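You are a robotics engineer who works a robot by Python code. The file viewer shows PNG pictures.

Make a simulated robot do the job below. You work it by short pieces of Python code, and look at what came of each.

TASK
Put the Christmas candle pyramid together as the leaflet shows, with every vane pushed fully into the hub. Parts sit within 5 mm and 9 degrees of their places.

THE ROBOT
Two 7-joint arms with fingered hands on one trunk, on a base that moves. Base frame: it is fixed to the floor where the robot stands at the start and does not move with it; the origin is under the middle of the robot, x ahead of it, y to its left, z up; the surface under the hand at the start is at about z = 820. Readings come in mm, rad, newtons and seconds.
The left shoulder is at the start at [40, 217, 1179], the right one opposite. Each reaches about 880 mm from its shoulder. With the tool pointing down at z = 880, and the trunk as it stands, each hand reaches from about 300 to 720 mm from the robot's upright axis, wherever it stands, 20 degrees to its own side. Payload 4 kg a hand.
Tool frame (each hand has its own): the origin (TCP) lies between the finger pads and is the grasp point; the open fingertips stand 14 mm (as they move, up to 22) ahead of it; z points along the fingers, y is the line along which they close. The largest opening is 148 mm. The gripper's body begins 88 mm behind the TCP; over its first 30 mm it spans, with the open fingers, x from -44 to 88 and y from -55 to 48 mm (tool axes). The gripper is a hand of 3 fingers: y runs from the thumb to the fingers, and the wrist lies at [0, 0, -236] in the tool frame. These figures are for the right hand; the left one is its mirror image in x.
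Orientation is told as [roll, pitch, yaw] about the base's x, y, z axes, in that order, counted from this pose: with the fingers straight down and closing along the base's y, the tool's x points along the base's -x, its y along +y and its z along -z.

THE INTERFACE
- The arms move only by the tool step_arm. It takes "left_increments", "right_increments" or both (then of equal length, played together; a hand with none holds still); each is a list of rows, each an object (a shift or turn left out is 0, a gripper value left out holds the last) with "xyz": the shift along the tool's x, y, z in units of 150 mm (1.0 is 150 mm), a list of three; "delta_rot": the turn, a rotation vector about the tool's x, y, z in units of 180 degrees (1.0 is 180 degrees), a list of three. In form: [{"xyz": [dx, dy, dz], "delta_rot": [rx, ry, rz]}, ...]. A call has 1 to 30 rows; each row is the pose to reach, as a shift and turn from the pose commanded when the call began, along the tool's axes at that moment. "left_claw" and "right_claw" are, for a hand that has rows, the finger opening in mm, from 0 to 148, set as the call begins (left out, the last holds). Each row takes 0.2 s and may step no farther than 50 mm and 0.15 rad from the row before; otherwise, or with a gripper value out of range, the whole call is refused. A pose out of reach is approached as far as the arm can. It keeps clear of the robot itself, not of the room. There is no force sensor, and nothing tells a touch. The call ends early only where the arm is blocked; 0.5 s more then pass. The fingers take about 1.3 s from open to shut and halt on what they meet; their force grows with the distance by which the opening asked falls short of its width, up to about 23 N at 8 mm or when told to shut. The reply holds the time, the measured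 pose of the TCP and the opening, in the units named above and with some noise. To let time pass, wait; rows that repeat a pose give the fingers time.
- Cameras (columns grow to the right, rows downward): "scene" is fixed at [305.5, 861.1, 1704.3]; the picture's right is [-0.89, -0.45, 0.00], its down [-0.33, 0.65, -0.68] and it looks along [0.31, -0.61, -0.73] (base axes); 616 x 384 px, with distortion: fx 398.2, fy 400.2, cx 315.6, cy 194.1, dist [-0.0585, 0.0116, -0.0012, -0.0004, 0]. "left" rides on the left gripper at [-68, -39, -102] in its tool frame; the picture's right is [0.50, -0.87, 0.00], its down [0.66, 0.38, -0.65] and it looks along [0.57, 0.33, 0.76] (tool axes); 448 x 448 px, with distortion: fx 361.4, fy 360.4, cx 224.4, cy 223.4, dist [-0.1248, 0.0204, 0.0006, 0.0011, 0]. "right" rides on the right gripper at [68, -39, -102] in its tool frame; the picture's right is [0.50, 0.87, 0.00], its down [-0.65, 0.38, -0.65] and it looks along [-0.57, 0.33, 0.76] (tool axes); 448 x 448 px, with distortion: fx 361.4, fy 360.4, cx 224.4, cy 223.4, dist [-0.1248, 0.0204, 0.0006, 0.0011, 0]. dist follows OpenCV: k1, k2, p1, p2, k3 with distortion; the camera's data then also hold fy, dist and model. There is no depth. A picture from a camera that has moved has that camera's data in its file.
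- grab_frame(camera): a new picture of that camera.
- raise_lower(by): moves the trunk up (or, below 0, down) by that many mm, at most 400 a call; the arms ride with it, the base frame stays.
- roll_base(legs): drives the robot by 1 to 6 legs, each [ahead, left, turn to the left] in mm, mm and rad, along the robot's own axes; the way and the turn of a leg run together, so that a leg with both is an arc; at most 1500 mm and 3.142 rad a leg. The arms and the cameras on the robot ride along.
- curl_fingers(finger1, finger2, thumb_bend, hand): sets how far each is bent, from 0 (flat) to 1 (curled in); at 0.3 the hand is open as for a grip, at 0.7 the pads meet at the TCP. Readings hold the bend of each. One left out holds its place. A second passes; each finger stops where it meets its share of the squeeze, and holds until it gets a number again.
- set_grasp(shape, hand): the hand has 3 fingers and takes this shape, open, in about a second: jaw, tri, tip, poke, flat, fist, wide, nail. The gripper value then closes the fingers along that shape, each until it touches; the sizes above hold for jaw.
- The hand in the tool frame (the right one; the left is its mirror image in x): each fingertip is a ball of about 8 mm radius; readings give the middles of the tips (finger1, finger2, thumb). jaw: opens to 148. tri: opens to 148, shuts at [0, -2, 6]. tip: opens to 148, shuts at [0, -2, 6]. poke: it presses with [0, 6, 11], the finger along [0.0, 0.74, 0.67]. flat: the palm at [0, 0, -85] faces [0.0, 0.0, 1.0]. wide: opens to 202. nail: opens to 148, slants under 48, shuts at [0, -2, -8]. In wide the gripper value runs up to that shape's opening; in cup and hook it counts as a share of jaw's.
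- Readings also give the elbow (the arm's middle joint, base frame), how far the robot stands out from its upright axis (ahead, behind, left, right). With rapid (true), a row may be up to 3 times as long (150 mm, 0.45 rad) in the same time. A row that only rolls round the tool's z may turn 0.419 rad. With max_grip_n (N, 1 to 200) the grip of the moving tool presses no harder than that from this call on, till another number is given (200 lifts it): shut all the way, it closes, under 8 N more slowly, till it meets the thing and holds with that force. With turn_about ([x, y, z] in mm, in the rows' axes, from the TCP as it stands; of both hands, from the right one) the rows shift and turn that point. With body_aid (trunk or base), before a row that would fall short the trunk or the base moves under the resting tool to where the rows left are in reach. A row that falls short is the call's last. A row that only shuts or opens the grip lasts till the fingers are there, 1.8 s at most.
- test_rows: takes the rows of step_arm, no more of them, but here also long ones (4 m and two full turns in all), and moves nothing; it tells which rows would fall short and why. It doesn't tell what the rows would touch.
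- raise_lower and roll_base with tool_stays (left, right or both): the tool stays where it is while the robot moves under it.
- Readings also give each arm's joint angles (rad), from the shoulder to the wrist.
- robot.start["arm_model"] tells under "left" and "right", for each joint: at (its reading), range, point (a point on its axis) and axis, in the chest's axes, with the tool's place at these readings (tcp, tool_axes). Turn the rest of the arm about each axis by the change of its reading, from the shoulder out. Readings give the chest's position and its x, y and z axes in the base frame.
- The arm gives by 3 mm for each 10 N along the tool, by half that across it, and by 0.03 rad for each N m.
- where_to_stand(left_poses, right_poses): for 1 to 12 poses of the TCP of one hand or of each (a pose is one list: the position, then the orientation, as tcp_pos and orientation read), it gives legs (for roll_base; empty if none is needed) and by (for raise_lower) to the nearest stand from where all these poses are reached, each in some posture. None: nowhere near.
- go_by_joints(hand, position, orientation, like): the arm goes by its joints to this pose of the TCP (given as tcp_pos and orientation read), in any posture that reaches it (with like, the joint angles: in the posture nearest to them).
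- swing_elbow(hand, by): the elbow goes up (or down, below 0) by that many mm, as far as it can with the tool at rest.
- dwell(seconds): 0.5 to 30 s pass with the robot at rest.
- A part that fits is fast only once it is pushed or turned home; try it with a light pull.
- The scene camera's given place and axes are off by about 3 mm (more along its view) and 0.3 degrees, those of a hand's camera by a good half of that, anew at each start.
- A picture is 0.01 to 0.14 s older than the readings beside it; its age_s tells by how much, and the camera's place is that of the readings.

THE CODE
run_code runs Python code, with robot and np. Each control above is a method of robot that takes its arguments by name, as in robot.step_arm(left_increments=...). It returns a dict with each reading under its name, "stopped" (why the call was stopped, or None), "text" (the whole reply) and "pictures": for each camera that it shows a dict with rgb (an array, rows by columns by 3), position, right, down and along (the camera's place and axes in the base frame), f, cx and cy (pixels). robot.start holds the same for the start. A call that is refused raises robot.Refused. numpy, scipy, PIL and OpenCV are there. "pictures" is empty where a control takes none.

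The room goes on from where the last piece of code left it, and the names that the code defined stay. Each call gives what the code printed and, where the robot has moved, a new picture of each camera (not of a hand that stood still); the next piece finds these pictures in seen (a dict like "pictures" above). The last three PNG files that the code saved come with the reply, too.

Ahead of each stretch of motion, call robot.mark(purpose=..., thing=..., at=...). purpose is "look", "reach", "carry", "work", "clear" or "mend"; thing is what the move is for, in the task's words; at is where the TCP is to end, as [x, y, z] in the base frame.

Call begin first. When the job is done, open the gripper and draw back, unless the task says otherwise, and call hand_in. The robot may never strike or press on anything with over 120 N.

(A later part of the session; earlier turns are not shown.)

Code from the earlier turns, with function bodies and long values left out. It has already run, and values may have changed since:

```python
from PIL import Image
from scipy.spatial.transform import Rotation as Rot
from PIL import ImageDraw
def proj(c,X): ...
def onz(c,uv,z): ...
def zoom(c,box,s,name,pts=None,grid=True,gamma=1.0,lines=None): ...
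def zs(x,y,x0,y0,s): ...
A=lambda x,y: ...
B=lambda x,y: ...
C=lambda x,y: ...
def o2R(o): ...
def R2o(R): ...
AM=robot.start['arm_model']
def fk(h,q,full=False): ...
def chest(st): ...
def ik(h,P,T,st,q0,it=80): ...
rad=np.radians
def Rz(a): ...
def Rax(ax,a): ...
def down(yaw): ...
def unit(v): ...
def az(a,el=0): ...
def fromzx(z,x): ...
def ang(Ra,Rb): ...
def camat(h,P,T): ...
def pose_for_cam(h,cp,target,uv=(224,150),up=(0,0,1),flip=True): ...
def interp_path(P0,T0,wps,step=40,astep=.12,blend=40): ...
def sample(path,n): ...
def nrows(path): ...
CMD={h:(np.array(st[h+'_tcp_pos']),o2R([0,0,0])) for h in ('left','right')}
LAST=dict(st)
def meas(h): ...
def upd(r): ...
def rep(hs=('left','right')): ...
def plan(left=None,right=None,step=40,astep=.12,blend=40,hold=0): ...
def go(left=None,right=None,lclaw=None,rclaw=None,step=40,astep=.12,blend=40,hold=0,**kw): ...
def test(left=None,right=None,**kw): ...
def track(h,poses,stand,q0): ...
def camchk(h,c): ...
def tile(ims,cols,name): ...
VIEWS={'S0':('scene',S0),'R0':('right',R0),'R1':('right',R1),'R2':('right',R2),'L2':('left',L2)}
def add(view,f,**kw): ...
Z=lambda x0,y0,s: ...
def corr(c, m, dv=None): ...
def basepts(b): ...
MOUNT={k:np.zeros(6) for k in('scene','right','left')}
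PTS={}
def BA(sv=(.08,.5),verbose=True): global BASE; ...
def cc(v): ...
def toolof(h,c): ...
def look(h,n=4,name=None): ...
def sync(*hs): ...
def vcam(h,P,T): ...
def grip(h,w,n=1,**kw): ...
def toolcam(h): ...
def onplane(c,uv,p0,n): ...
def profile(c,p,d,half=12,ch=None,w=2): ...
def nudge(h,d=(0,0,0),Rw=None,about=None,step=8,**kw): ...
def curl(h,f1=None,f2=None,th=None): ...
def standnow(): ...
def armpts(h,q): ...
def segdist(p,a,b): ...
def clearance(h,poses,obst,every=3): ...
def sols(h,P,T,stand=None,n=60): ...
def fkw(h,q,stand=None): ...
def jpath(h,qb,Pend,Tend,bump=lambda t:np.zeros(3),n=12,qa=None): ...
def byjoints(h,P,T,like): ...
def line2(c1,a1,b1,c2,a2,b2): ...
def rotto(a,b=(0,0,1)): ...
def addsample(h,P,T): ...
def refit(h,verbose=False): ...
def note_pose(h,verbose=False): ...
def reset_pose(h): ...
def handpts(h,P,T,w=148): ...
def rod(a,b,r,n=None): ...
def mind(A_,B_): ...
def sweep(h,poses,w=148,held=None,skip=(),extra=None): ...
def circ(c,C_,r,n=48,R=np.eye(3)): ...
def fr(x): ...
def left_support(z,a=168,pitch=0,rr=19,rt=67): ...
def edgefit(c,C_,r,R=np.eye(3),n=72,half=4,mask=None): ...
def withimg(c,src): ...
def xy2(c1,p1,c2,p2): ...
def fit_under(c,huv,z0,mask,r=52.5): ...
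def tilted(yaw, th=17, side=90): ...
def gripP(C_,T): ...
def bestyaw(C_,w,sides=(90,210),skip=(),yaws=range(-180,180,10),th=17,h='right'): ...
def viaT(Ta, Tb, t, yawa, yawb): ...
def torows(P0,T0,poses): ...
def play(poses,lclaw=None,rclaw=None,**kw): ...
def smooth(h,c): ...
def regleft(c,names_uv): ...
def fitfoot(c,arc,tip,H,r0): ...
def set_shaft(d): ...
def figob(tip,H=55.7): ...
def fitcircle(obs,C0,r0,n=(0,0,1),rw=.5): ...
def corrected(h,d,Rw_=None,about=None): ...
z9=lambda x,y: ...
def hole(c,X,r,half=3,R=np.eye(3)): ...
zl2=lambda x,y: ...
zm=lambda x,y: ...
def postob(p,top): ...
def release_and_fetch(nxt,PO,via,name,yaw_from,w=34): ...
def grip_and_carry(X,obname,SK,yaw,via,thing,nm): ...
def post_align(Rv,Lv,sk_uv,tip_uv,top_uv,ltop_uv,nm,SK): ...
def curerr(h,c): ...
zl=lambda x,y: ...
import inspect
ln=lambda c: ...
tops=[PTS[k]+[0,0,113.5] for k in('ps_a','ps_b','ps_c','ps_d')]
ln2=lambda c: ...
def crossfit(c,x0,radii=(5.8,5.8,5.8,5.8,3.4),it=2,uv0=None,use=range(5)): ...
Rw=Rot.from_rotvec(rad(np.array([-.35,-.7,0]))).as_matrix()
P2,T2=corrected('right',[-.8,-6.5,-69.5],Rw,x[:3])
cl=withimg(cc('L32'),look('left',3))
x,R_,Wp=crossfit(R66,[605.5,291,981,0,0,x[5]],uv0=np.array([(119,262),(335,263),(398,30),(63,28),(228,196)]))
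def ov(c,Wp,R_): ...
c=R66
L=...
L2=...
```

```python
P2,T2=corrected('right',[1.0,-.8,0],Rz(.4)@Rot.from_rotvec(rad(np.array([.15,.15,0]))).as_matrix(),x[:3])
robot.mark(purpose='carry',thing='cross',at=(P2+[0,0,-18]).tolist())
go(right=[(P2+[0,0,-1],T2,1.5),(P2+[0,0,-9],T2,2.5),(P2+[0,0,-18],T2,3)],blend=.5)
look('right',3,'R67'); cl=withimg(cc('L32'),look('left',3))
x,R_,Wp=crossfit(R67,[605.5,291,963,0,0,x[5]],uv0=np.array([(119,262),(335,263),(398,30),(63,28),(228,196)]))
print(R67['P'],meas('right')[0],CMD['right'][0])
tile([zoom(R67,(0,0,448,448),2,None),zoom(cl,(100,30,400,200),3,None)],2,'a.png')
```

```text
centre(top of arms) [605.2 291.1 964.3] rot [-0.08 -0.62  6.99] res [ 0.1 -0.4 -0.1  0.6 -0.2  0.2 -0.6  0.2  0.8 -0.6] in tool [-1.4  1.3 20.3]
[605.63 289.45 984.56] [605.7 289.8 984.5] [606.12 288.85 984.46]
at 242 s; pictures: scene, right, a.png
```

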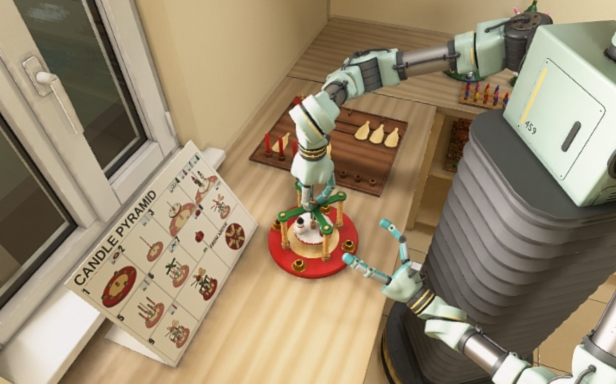

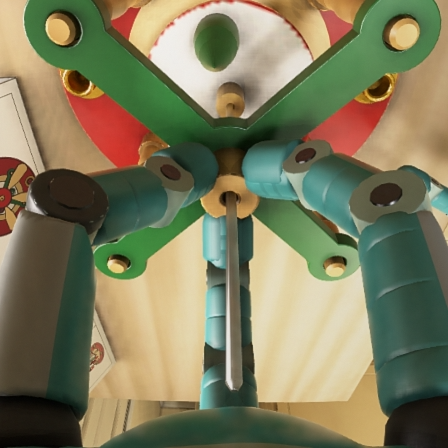

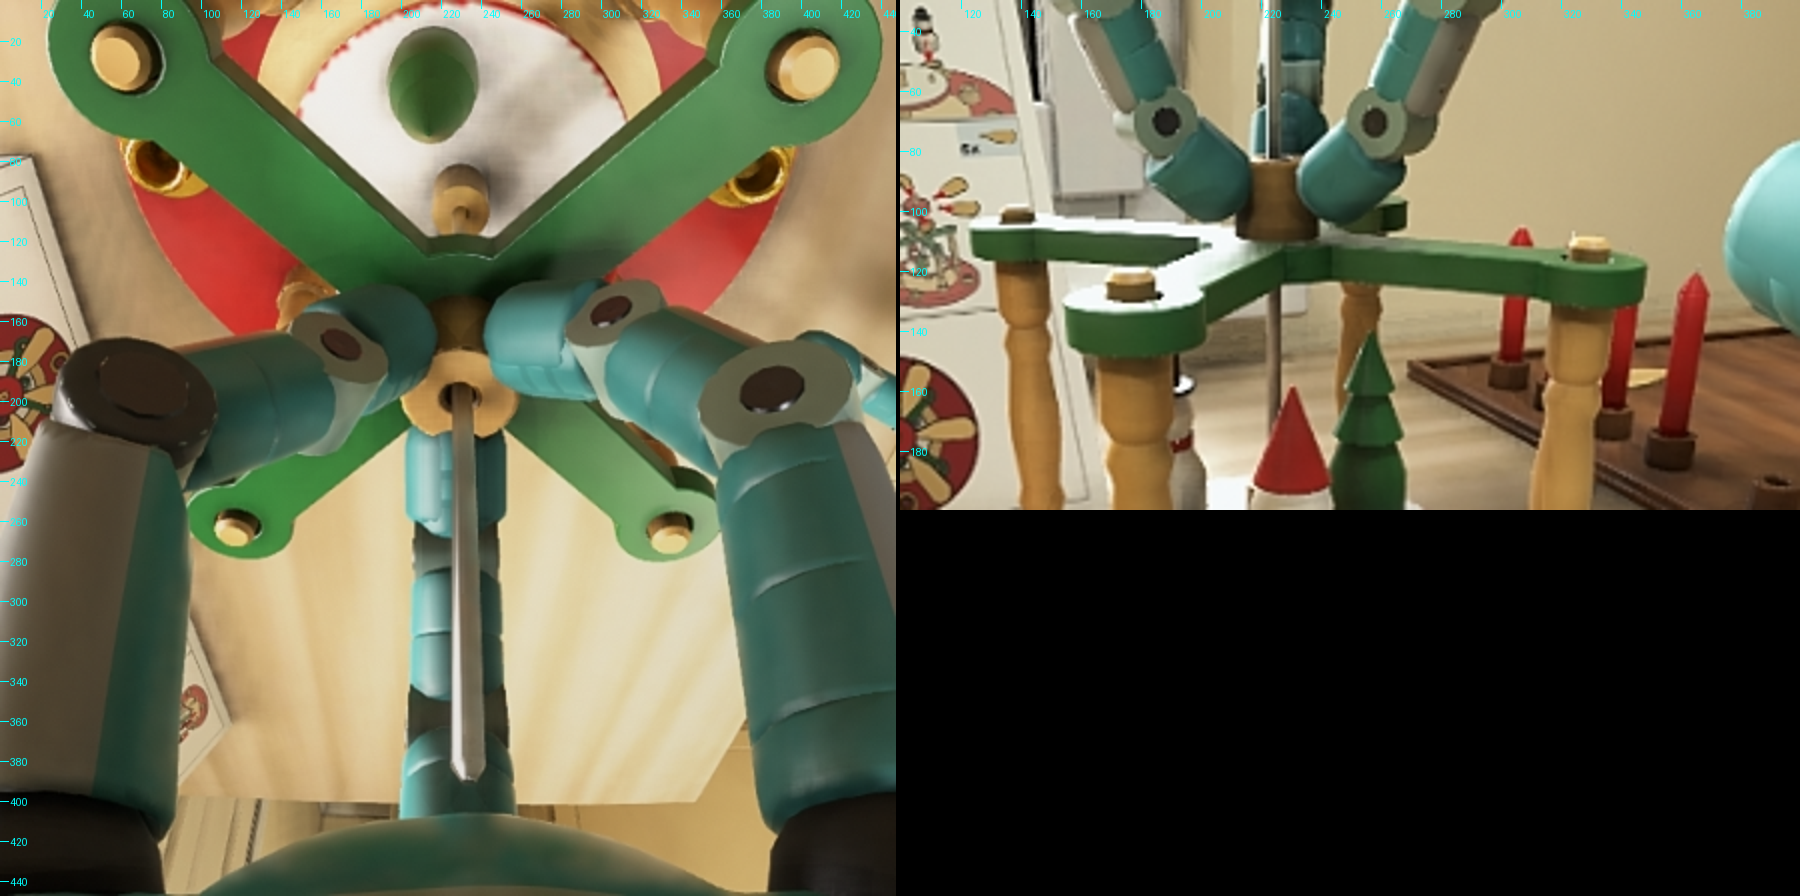

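```python
P,T=CMD['right']
robot.mark(purpose='clear',thing='cross',at=(P+[0,0,110]).tolist())
grip('right',44)
go(right=[(P+[0,0,15],T,15),(P+[0,0,110],T,35)],blend=5)
look('right',4,'R68'); note_pose('right',True); cl=withimg(cc('L32'),look('left',3)); cs=look('scene',8)
tile([zoom(R68,(0,0,448,448),2,None),zoom(cl,(100,0,400,300),3,None)],2,'a.png')
zoom(cs,(240,85,420,205),10,'b.png')
print(list(VIEWS.keys()))
for h in('left','right'): print(h,np.round(AM[h]['range'],2).tolist(),LAST[h+'_joint angles'])
```

```text
right width 43.9 [[24.6, 14.9, 5.3], [-25.6, 16.0, 6.9], [0.0, -28.9, 6.3]] [0.58, 0.59, 0.58] t 243.6
right cam-cmd [ 0.64 -0.38  0.61] [0.02 0.01 0.13] read-cmd [-0.02 -1.85  0.14]
['S0', 'R0', 'R1', 'R2', 'L2', 'R3', 'R4', 'R5', 'R6', 'R7', 'R8', 'R9', 'R10', 'R11', 'R12', 'R13', 'L13', 'R14', 'L14', 'R15', 'L15', 'R16', 'L16', 'R17', 'L17', 'R18', 'L18', 'R19', 'L19', 'R20', 'L20', 'R21', 'R22', 'R23', 'R24', 'R25', 'L25', 'R26', 'L26', 'L27', 'L28', 'R29', 'L29', 'R30', 'L30', 'R31', 'L31', 'R32', 'L32', 'R33', 'R34', 'R35', 'R36', 'L36', 'R37', 'L37', 'R38', 'L38', 'R39', 'L39', 'R40', 'R41', 'R42', 'R43', 'L43', 'R44', 'L44', 'R45', 'L45', 'R46', 'L46', 'R47', 'R48', 'R49', 'R50', 'L50', 'R51', 'L51', 'R52', 'L52', 'R53', 'L53', 'R54', 'R55', 'L55', 'R56', 'L56', 'R57', 'L57', 'R58', 'L58', 'R59', 'L59', 'R60', 'L60', 'R61', 'L61', 'R62', 'L62', 'R63', 'L63', 'R64', 'L64', 'R65', 'L65', 'R66', 'L66', 'R67', 'L67', 'R68', 'L68']
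left [[-1.15, 2.97], [-0.4, 2.57], [-2.57, 2.57], [0.03, 2.51], [-2.86, 2.86], [-2.86, 2.86], [-3.0, 3.0]] [0.511, 0.618, -1.484, 1.66, -1.923, -0.82, -1.199]
right [[-1.15, 2.97], [-0.4, 2.57], [-2.57, 2.57], [0.03, 2.51], [-2.86, 2.86], [-2.86, 2.86], [-3.0, 3.0]] [1.428, 0.515, -1.255, 1.642, 2.293, -2.307, -0.154]
at 245 s; pictures: scene, right, a.png, b.png
```

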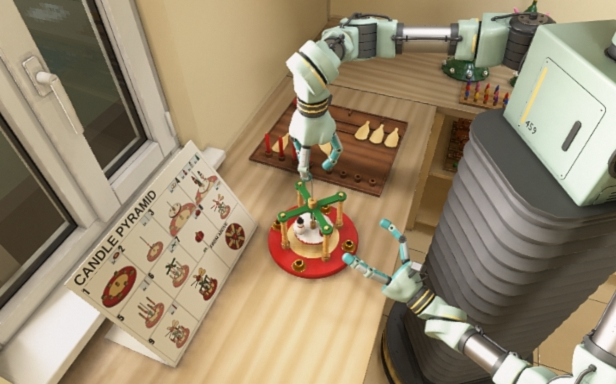

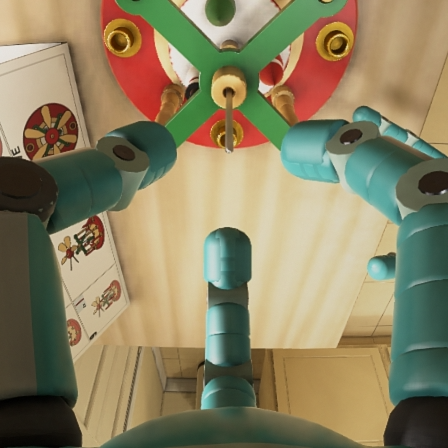

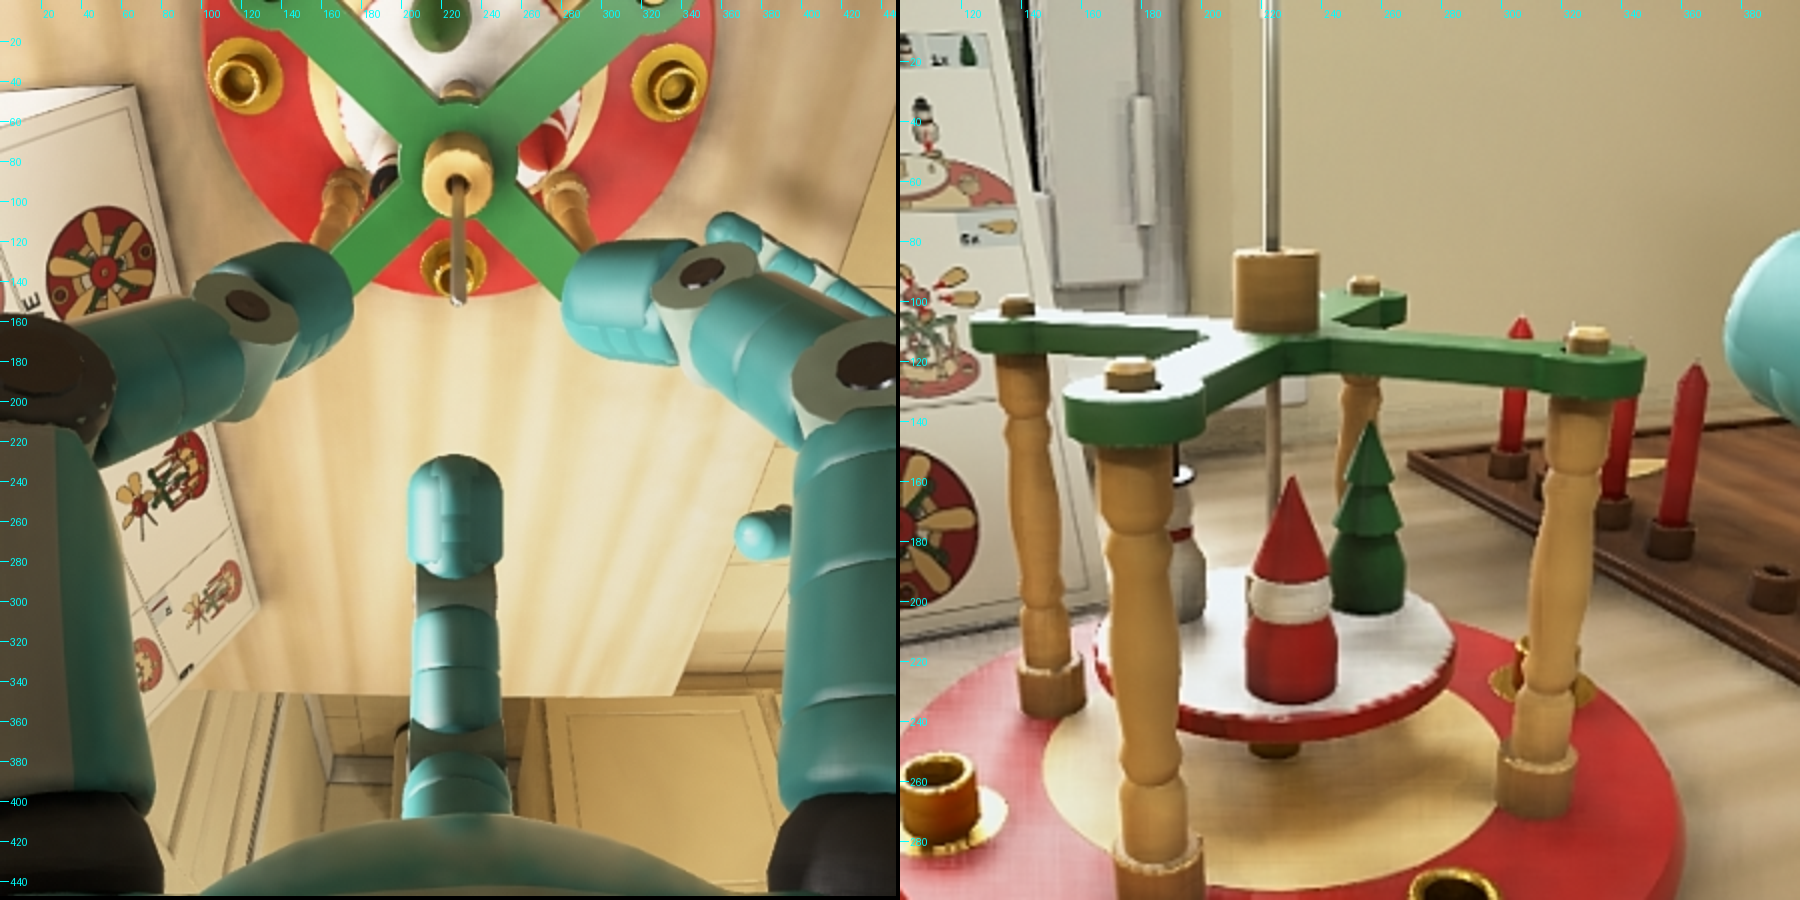

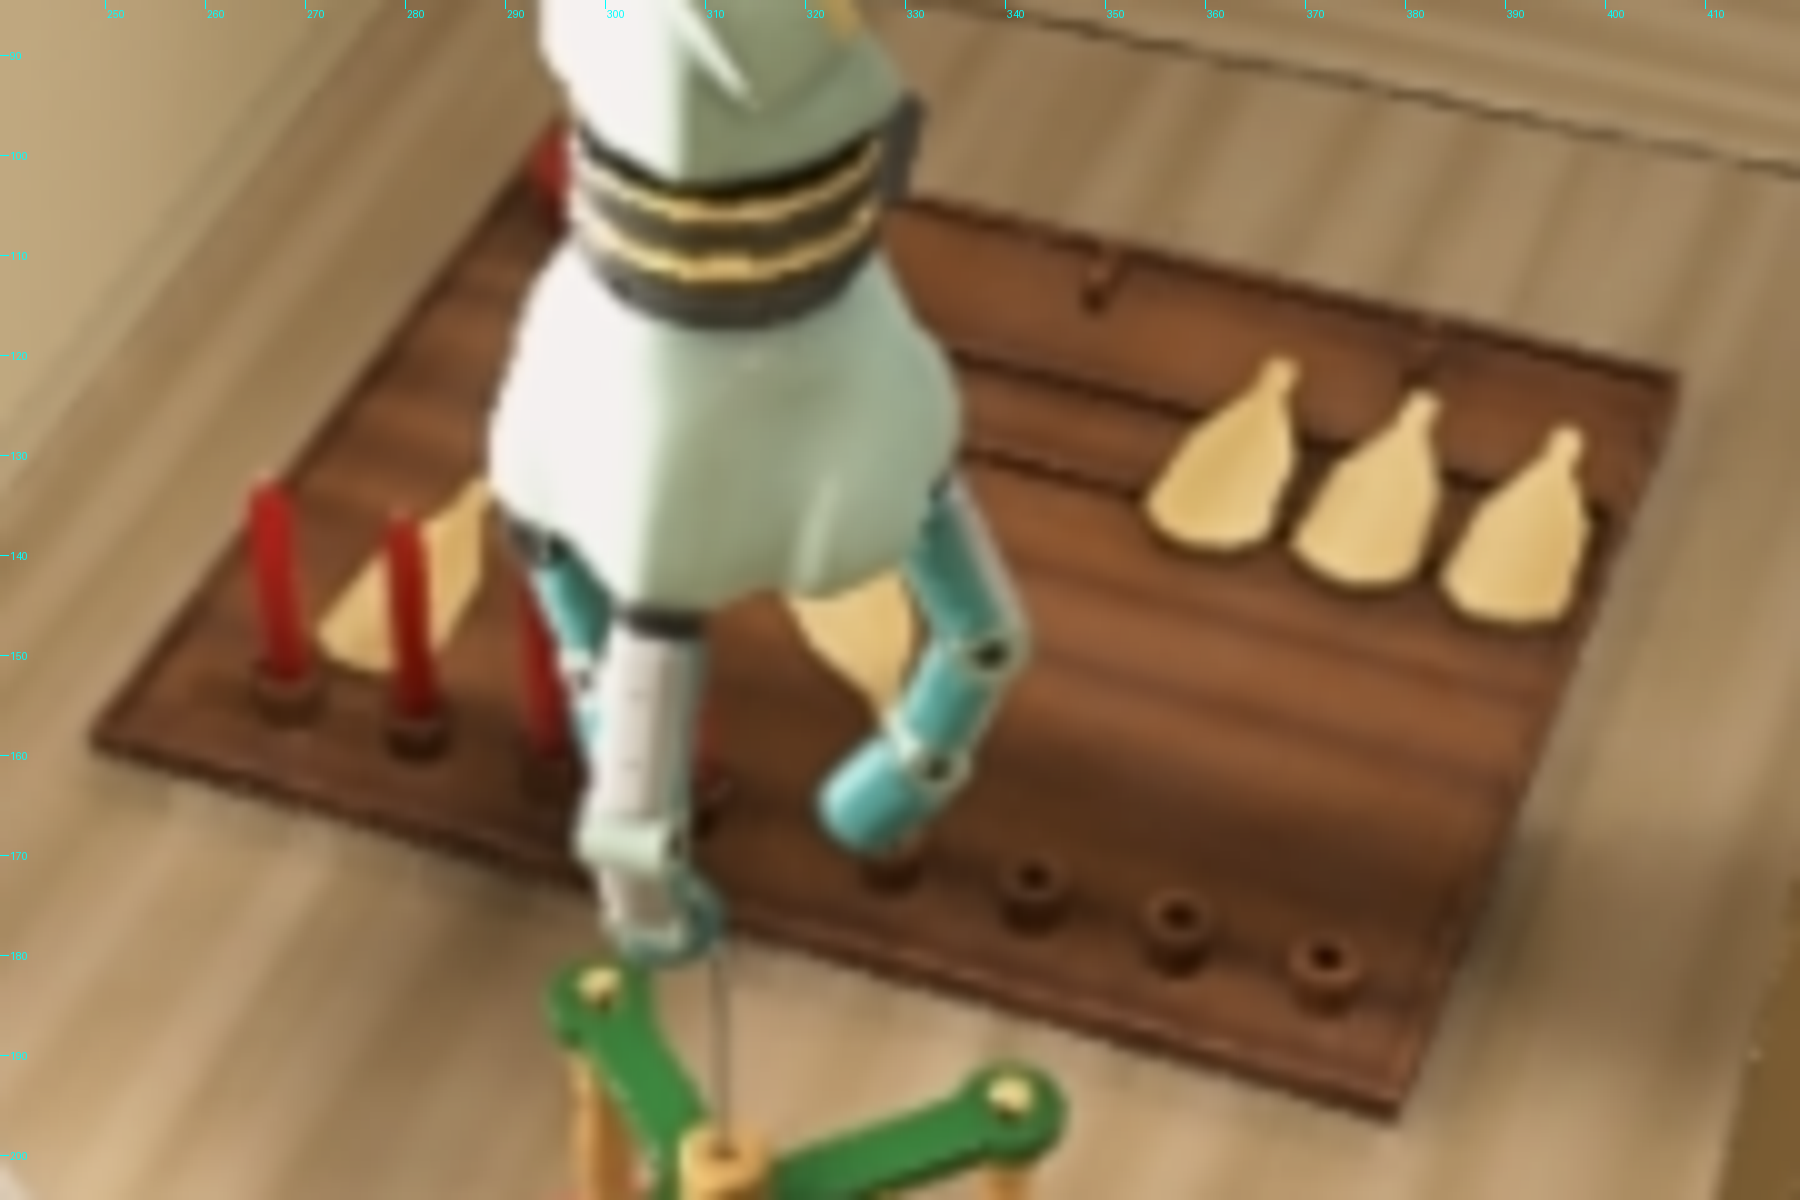

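```python
def bestviews(X,n=6,r=40):
    out=[];seen_=set()
    for k,(h,c0) in VIEWS.items():
        if h=='scene': continue
        c=corr(c0,MOUNT[h]); d=np.array(X)-c['position']
        if d@c['along']<30: continue
        u=proj(c,X)
        if 15<u[0]<433 and 10<u[1]<400: out.append((round(np.linalg.norm(d)),k,u.round().tolist()))
    out.sort(); return out[:n]
for nm,X in dict(hub=(925,-235,845),v2=(606,-200,835),v4=(813,-185,835),v5=(742,-50,829),v6=(882,-20,829)).items(): print(nm,bestviews(X,12))
def crop(k,X,half,size=600,**kw):
    c=k if isinstance(k,dict) else corr(VIEWS[k][1],MOUNT[VIEWS[k][0]])
    u=proj(c,X); hp=int(half*361/np.linalg.norm(np.array(X)-c['position']))+1
    s=max(1,size//(2*hp)); return zoom(c,(u[0]-hp,u[1]-hp,u[0]+hp,u[1]+hp),s,None,**kw)
bv=bestviews((925,-235,845),6)
tile([crop(k,(925,-235,845),50) for _,k,_ in bv],3,'a.png')
tile([zoom(cl,(0,60,140,220),6,None),zoom(R68,(0,40,140,200),6,None)],2,'b.png')
```

```text
hub [(392, 'R33', [43.0, 243.0]), (668, 'R0', [26.0, 292.0]), (863, 'L32', [417.0, 135.0]), (863, 'L53', [416.0, 136.0]), (864, 'L58', [416.0, 136.0]), (865, 'L43', [416.0, 136.0]), (865, 'L44', [416.0, 136.0]), (865, 'L45', [416.0, 136.0]), (865, 'L46', [416.0, 136.0]), (865, 'L59', [416.0, 136.0]), (865, 'L60', [416.0, 136.0]), (865, 'L61', [416.0, 136.0])]
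v2 [(198, 'R11', [17.0, 207.0]), (221, 'R8', [23.0, 195.0]), (243, 'R48', [407.0, 227.0]), (243, 'R49', [406.0, 227.0]), (269, 'R47', [361.0, 173.0]), (283, 'R2', [78.0, 129.0]), (442, 'R0', [104.0, 146.0])]
v4 [(122, 'R48', [30.0, 109.0]), (123, 'R49', [30.0, 110.0]), (171, 'R47', [40.0, 44.0]), (190, 'R24', [404.0, 38.0]), (243, 'R21', [362.0, 14.0]), (581, 'R0', [72.0, 258.0])]
v5 [(150, 'R42', [386.0, 56.0]), (151, 'R41', [386.0, 57.0]), (240, 'R48', [94.0, 326.0]), (241, 'R49', [93.0, 326.0]), (260, 'R22', [431.0, 306.0]), (270, 'R47', [87.0, 260.0]), (282, 'R24', [402.0, 255.0]), (321, 'R21', [374.0, 205.0]), (548, 'R0', [173.0, 258.0]), (614, 'L32', [410.0, 177.0]), (614, 'L53', [409.0, 178.0]), (614, 'L58', [409.0, 177.0])]
v6 [(200, 'R34', [202.0, 253.0]), (200, 'R35', [202.0, 253.0]), (205, 'R42', [192.0, 279.0]), (206, 'R41', [193.0, 280.0]), (227, 'R23', [205.0, 318.0]), (229, 'R22', [205.0, 315.0]), (240, 'R33', [228.0, 174.0]), (241, 'R40', [173.0, 211.0]), (256, 'R24', [201.0, 262.0]), (299, 'R21', [203.0, 210.0]), (570, 'R19', [369.0, 397.0]), (659, 'R0', [156.0, 311.0])]
at 245 s; pictures: a.png, b.png
```

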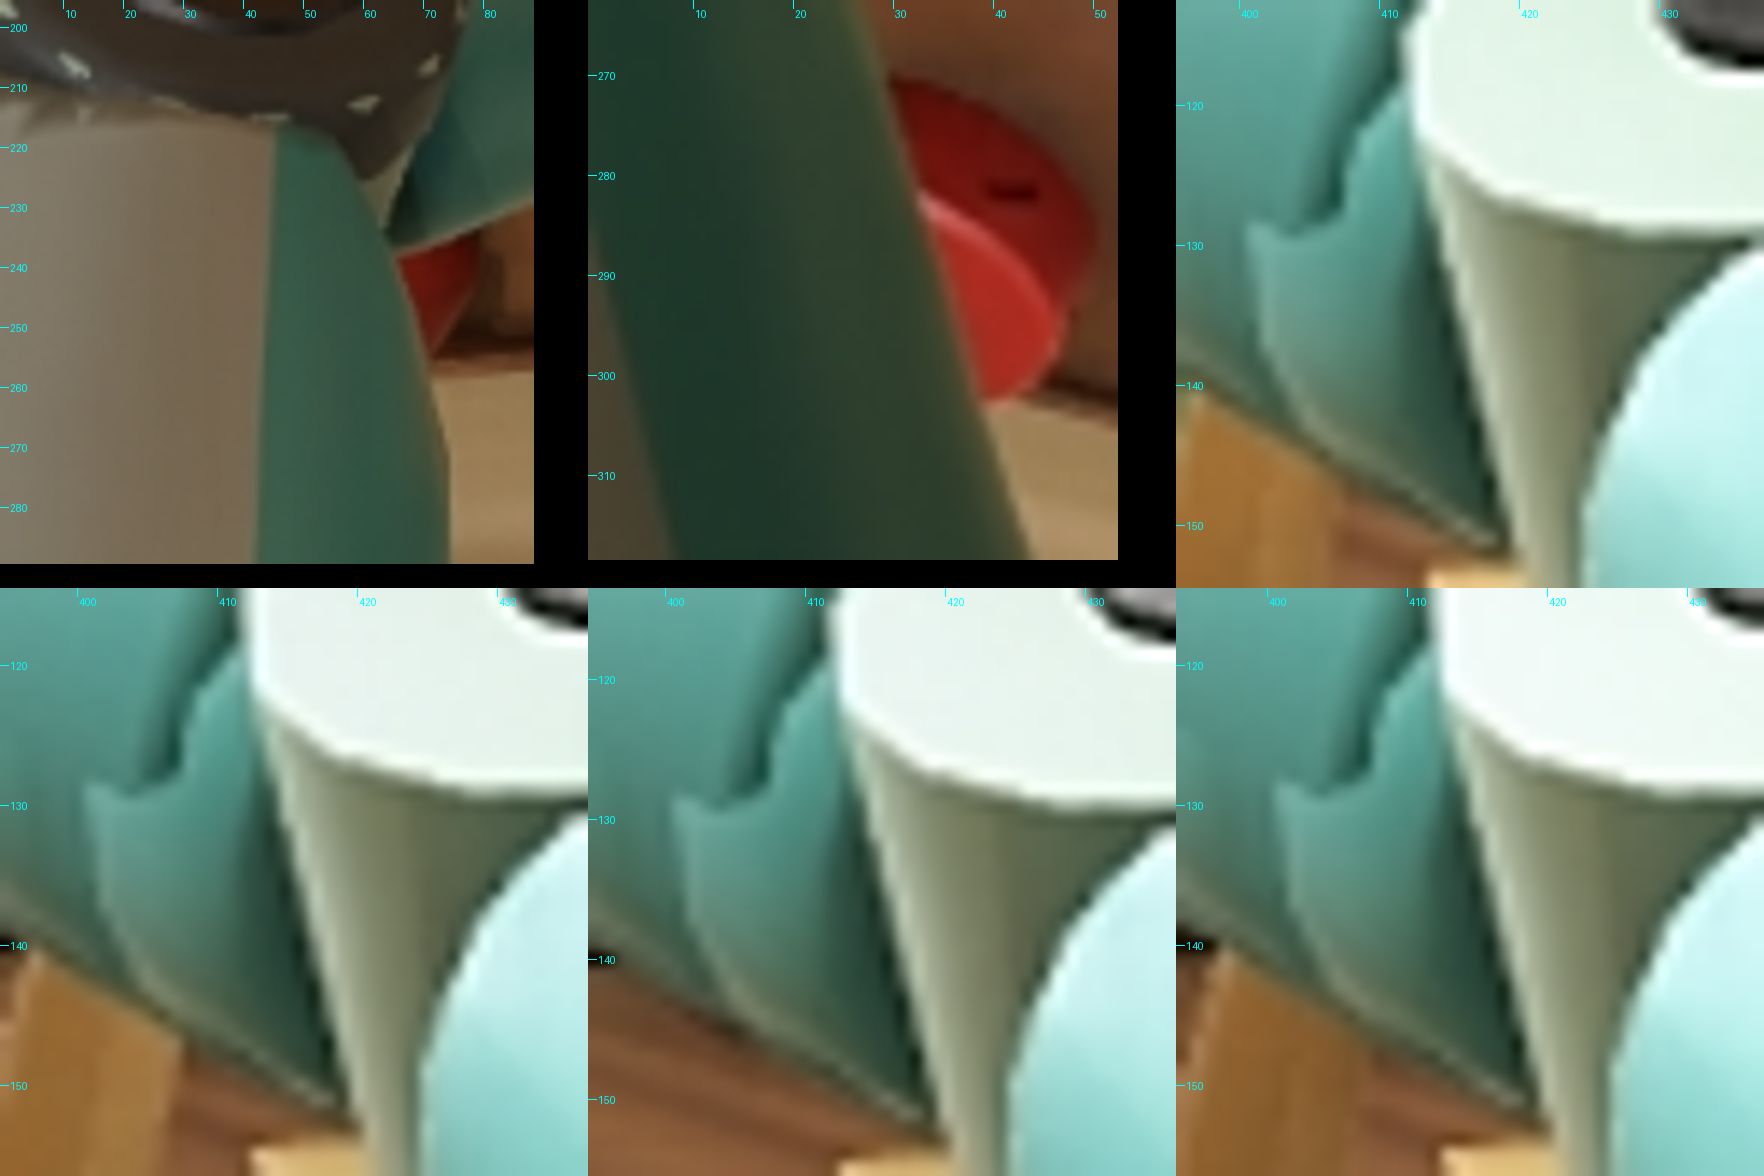

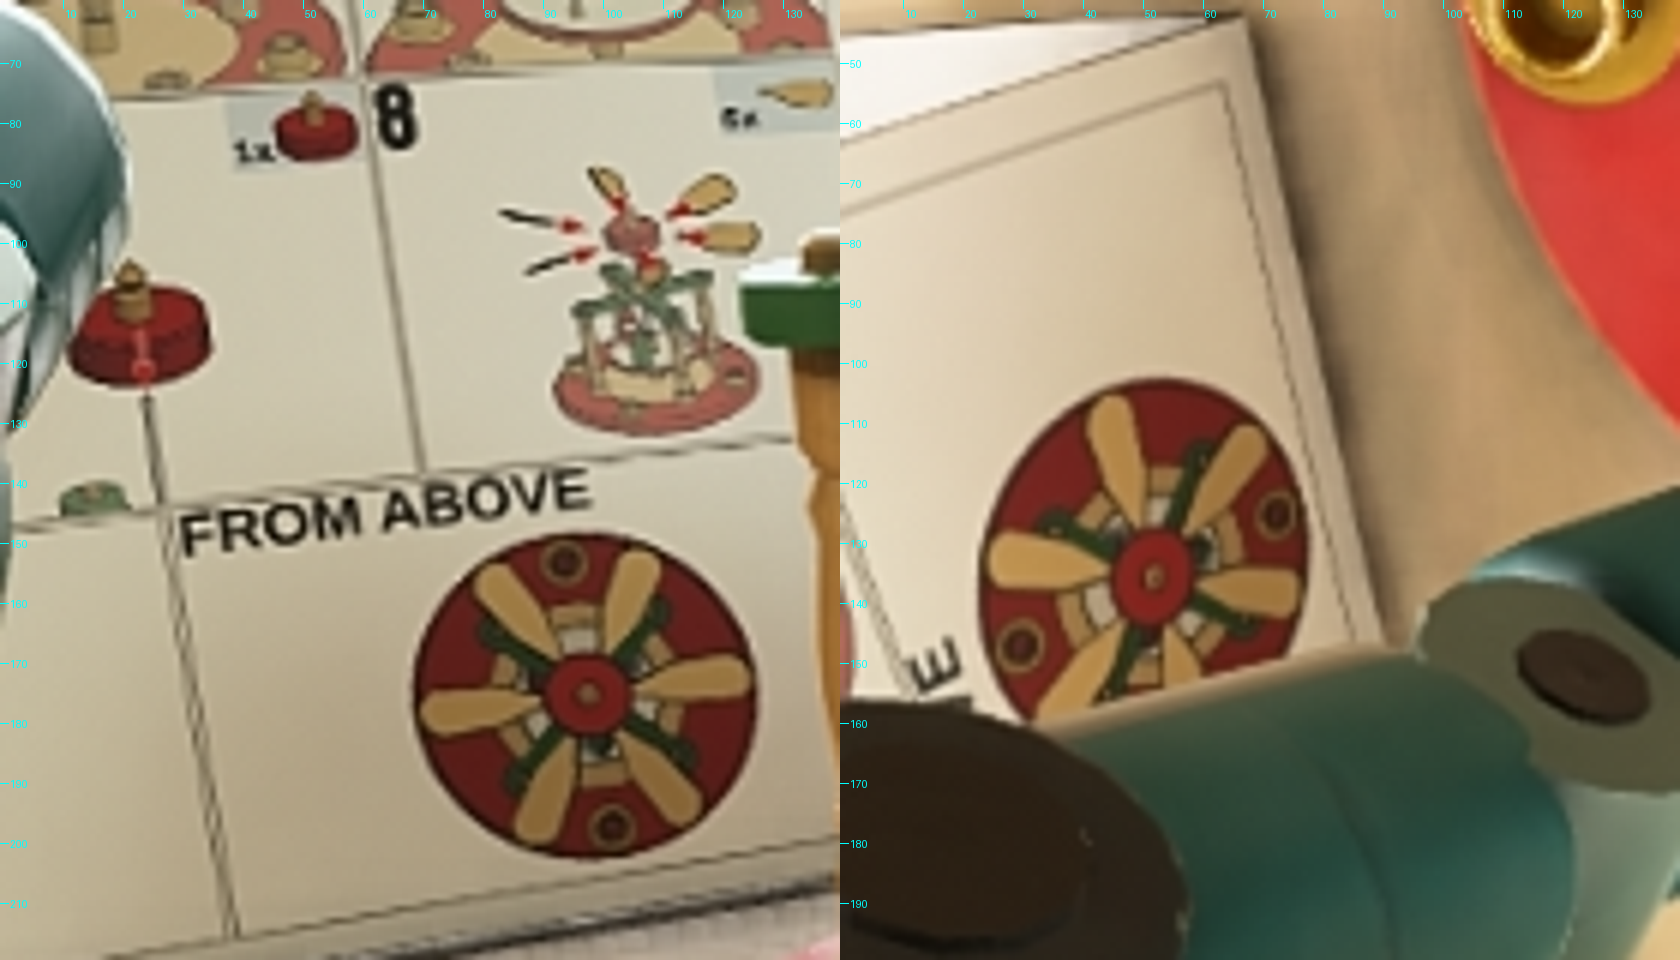

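```python
import cv2
def V(k): return k if isinstance(k,dict) else corr(VIEWS[k][1],MOUNT[VIEWS[k][0]])
def ortho(k,cen,ex,ey,hx,hy,s=4,grid=10,pts=None,lines=None,gamma=1,origin=(0,0)):
    """view of the plane through cen spanned by ex (right), ey (up)"""
    c=V(k); cen=np.array(cen,float); ex=np.array(ex,float); ey=np.array(ey,float)
    a=np.arange(-hx,hx,1/s); b=np.arange(hy,-hy,-1/s); A_,B_=np.meshgrid(a,b)
    X=cen+A_[...,None]*ex+B_[...,None]*ey; uv=proj(c,X.reshape(-1,3)).reshape(*A_.shape,2).astype(np.float32)
    ok=((X-c['position'])@c['along'])/np.linalg.norm(X-c['position'],axis=2)>.6; uv[~ok]=-100
    im=cv2.remap(c['rgb'].astype(np.uint8),uv[...,0],uv[...,1],cv2.INTER_CUBIC)
    if gamma!=1: im=(255*(im/255.)**gamma).astype(np.uint8)
    im=Image.fromarray(im); d=ImageDraw.Draw(im); f=lambda p:((p[0]+hx)*s,(hy-p[1])*s)
    for u in range(int(np.ceil((origin[0]-hx)/grid))*grid,int(origin[0]+hx),grid): x_=f((u-origin[0],0))[0]; d.line([x_,0,x_,6],fill=(0,255,255)); d.text((x_+1,6),str(u),fill=(0,255,255))
    for v in range(int(np.ceil((origin[1]-hy)/grid))*grid,int(origin[1]+hy),grid): y_=f((0,v-origin[1]))[1]; d.line([0,y_,6,y_],fill=(0,255,255)); d.text((8,y_-5),str(v),fill=(0,255,255))
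    for L in lines or []: d.line([f(p) for p in L],fill=(0,255,255))
    for p in pts or []: x_,y_=f(p); d.line([x_-4,y_,x_+4,y_],fill=(0,255,255)); d.line([x_,y_-4,x_,y_+4],fill=(0,255,255))
    return im
def top(k,x_,y_,z_,h=70,s=4,**kw): return ortho(k,(x_,y_,z_),(1,0,0),(0,1,0),h,h,s,origin=(x_,y_),**kw)
tile([top('R47',655,-200,835.5),top('R48',655,-200,835.5),top('R47',813,-185,835.5),top('R21',742,-50,829),top('R33',882,0,829),top('R21',882,0,829),top('R47',742,-50,829),top('R2',580,-200,835.5),top('R40',882,0,829)],3,'a.png')
```

```text
at 245 s; pictures: a.png
```

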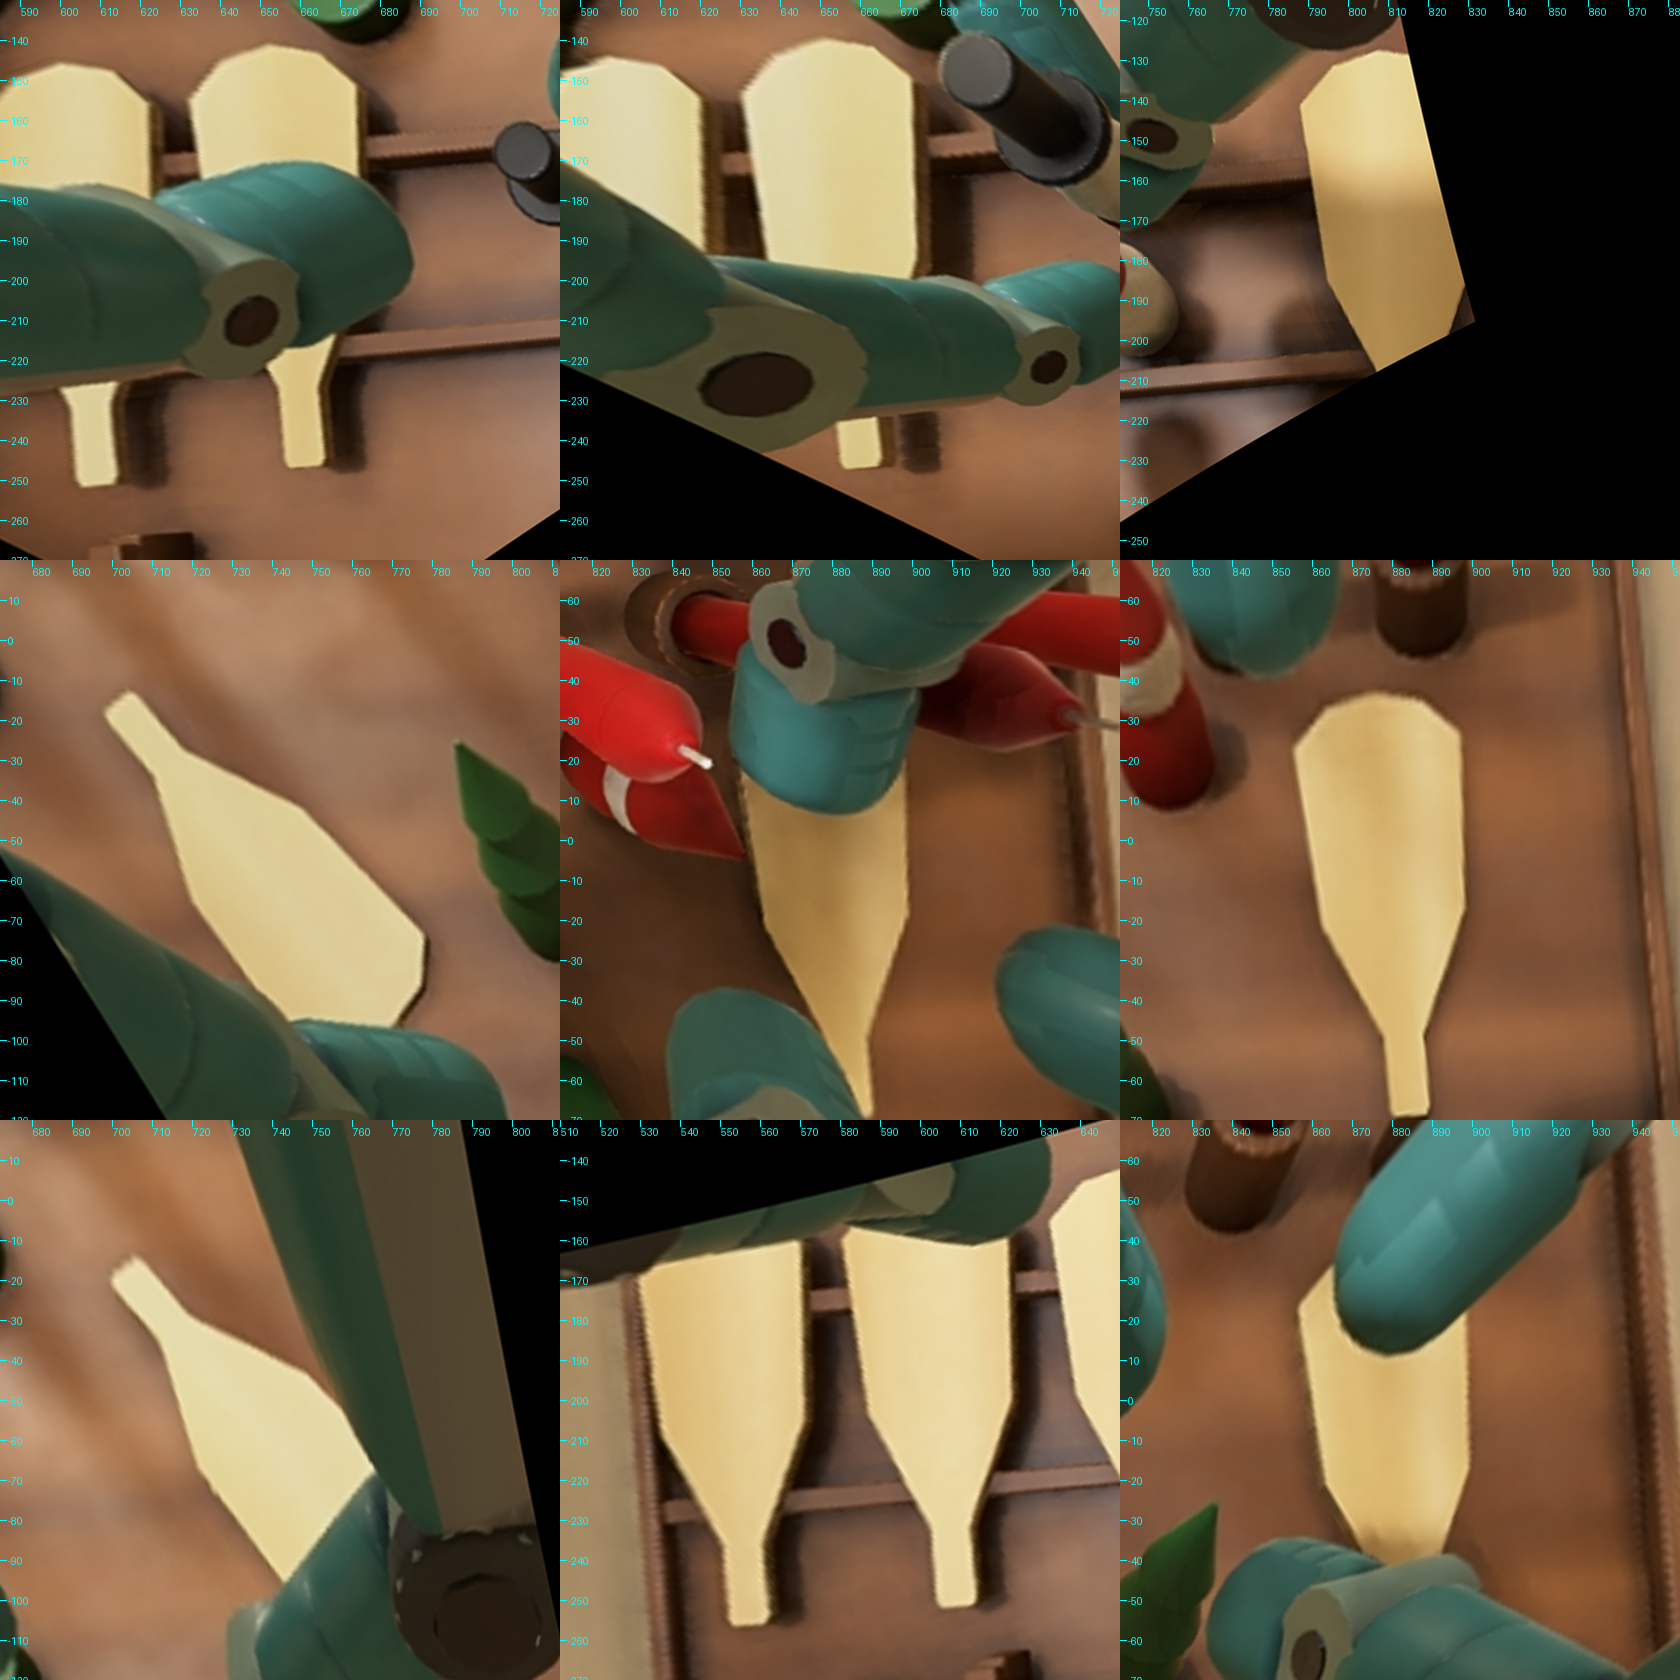

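```python
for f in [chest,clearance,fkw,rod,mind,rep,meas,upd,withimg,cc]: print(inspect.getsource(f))
print(LAST['text'][-1500:])
cS=V('S0') if False else corr(VIEWS['S0'][1],MOUNT['scene'])
zoom(cS,(285,88,320,118),30,'a.png')
print(onz(cS,(302,101),849))
```

```text
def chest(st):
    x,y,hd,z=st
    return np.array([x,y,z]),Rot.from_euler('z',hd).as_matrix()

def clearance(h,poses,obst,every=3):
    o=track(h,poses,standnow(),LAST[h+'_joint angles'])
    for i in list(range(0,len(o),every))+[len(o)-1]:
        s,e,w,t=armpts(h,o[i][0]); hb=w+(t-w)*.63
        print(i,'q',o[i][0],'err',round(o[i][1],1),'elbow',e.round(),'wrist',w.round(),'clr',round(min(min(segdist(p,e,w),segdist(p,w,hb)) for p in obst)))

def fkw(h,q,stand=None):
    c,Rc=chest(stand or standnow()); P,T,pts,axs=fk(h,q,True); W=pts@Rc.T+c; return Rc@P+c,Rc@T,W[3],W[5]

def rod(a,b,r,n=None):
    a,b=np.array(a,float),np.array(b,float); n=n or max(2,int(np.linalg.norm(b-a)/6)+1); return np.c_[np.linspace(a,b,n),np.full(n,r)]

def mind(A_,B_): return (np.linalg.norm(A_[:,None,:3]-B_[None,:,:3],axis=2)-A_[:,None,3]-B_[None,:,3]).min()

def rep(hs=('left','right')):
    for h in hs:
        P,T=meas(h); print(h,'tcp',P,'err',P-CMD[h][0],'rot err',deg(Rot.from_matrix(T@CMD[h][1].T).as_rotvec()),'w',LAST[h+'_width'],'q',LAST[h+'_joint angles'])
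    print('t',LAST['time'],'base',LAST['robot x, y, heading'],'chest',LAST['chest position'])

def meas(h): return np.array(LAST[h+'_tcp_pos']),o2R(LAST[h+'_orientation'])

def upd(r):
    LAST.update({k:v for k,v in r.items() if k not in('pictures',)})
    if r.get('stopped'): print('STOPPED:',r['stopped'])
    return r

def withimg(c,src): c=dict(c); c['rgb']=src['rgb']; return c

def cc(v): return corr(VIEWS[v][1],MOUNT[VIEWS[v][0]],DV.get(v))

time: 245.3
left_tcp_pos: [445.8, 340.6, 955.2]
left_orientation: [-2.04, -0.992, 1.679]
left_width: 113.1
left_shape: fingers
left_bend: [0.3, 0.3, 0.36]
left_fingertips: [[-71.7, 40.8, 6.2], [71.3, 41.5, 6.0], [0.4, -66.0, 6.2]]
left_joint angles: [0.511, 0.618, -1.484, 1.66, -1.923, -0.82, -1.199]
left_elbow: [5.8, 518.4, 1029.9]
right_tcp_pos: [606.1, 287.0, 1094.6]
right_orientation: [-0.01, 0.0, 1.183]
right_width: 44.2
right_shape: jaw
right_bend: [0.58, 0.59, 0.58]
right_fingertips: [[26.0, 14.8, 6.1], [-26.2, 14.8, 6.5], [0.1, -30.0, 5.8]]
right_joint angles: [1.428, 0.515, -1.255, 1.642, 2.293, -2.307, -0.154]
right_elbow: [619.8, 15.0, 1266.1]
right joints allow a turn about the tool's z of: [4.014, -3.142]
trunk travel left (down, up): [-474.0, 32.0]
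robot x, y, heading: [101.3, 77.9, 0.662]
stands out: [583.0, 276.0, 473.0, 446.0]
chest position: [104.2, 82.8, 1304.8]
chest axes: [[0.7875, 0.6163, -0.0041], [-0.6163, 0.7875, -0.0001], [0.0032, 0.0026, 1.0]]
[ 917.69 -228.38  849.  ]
at 245 s; pictures: a.png
```

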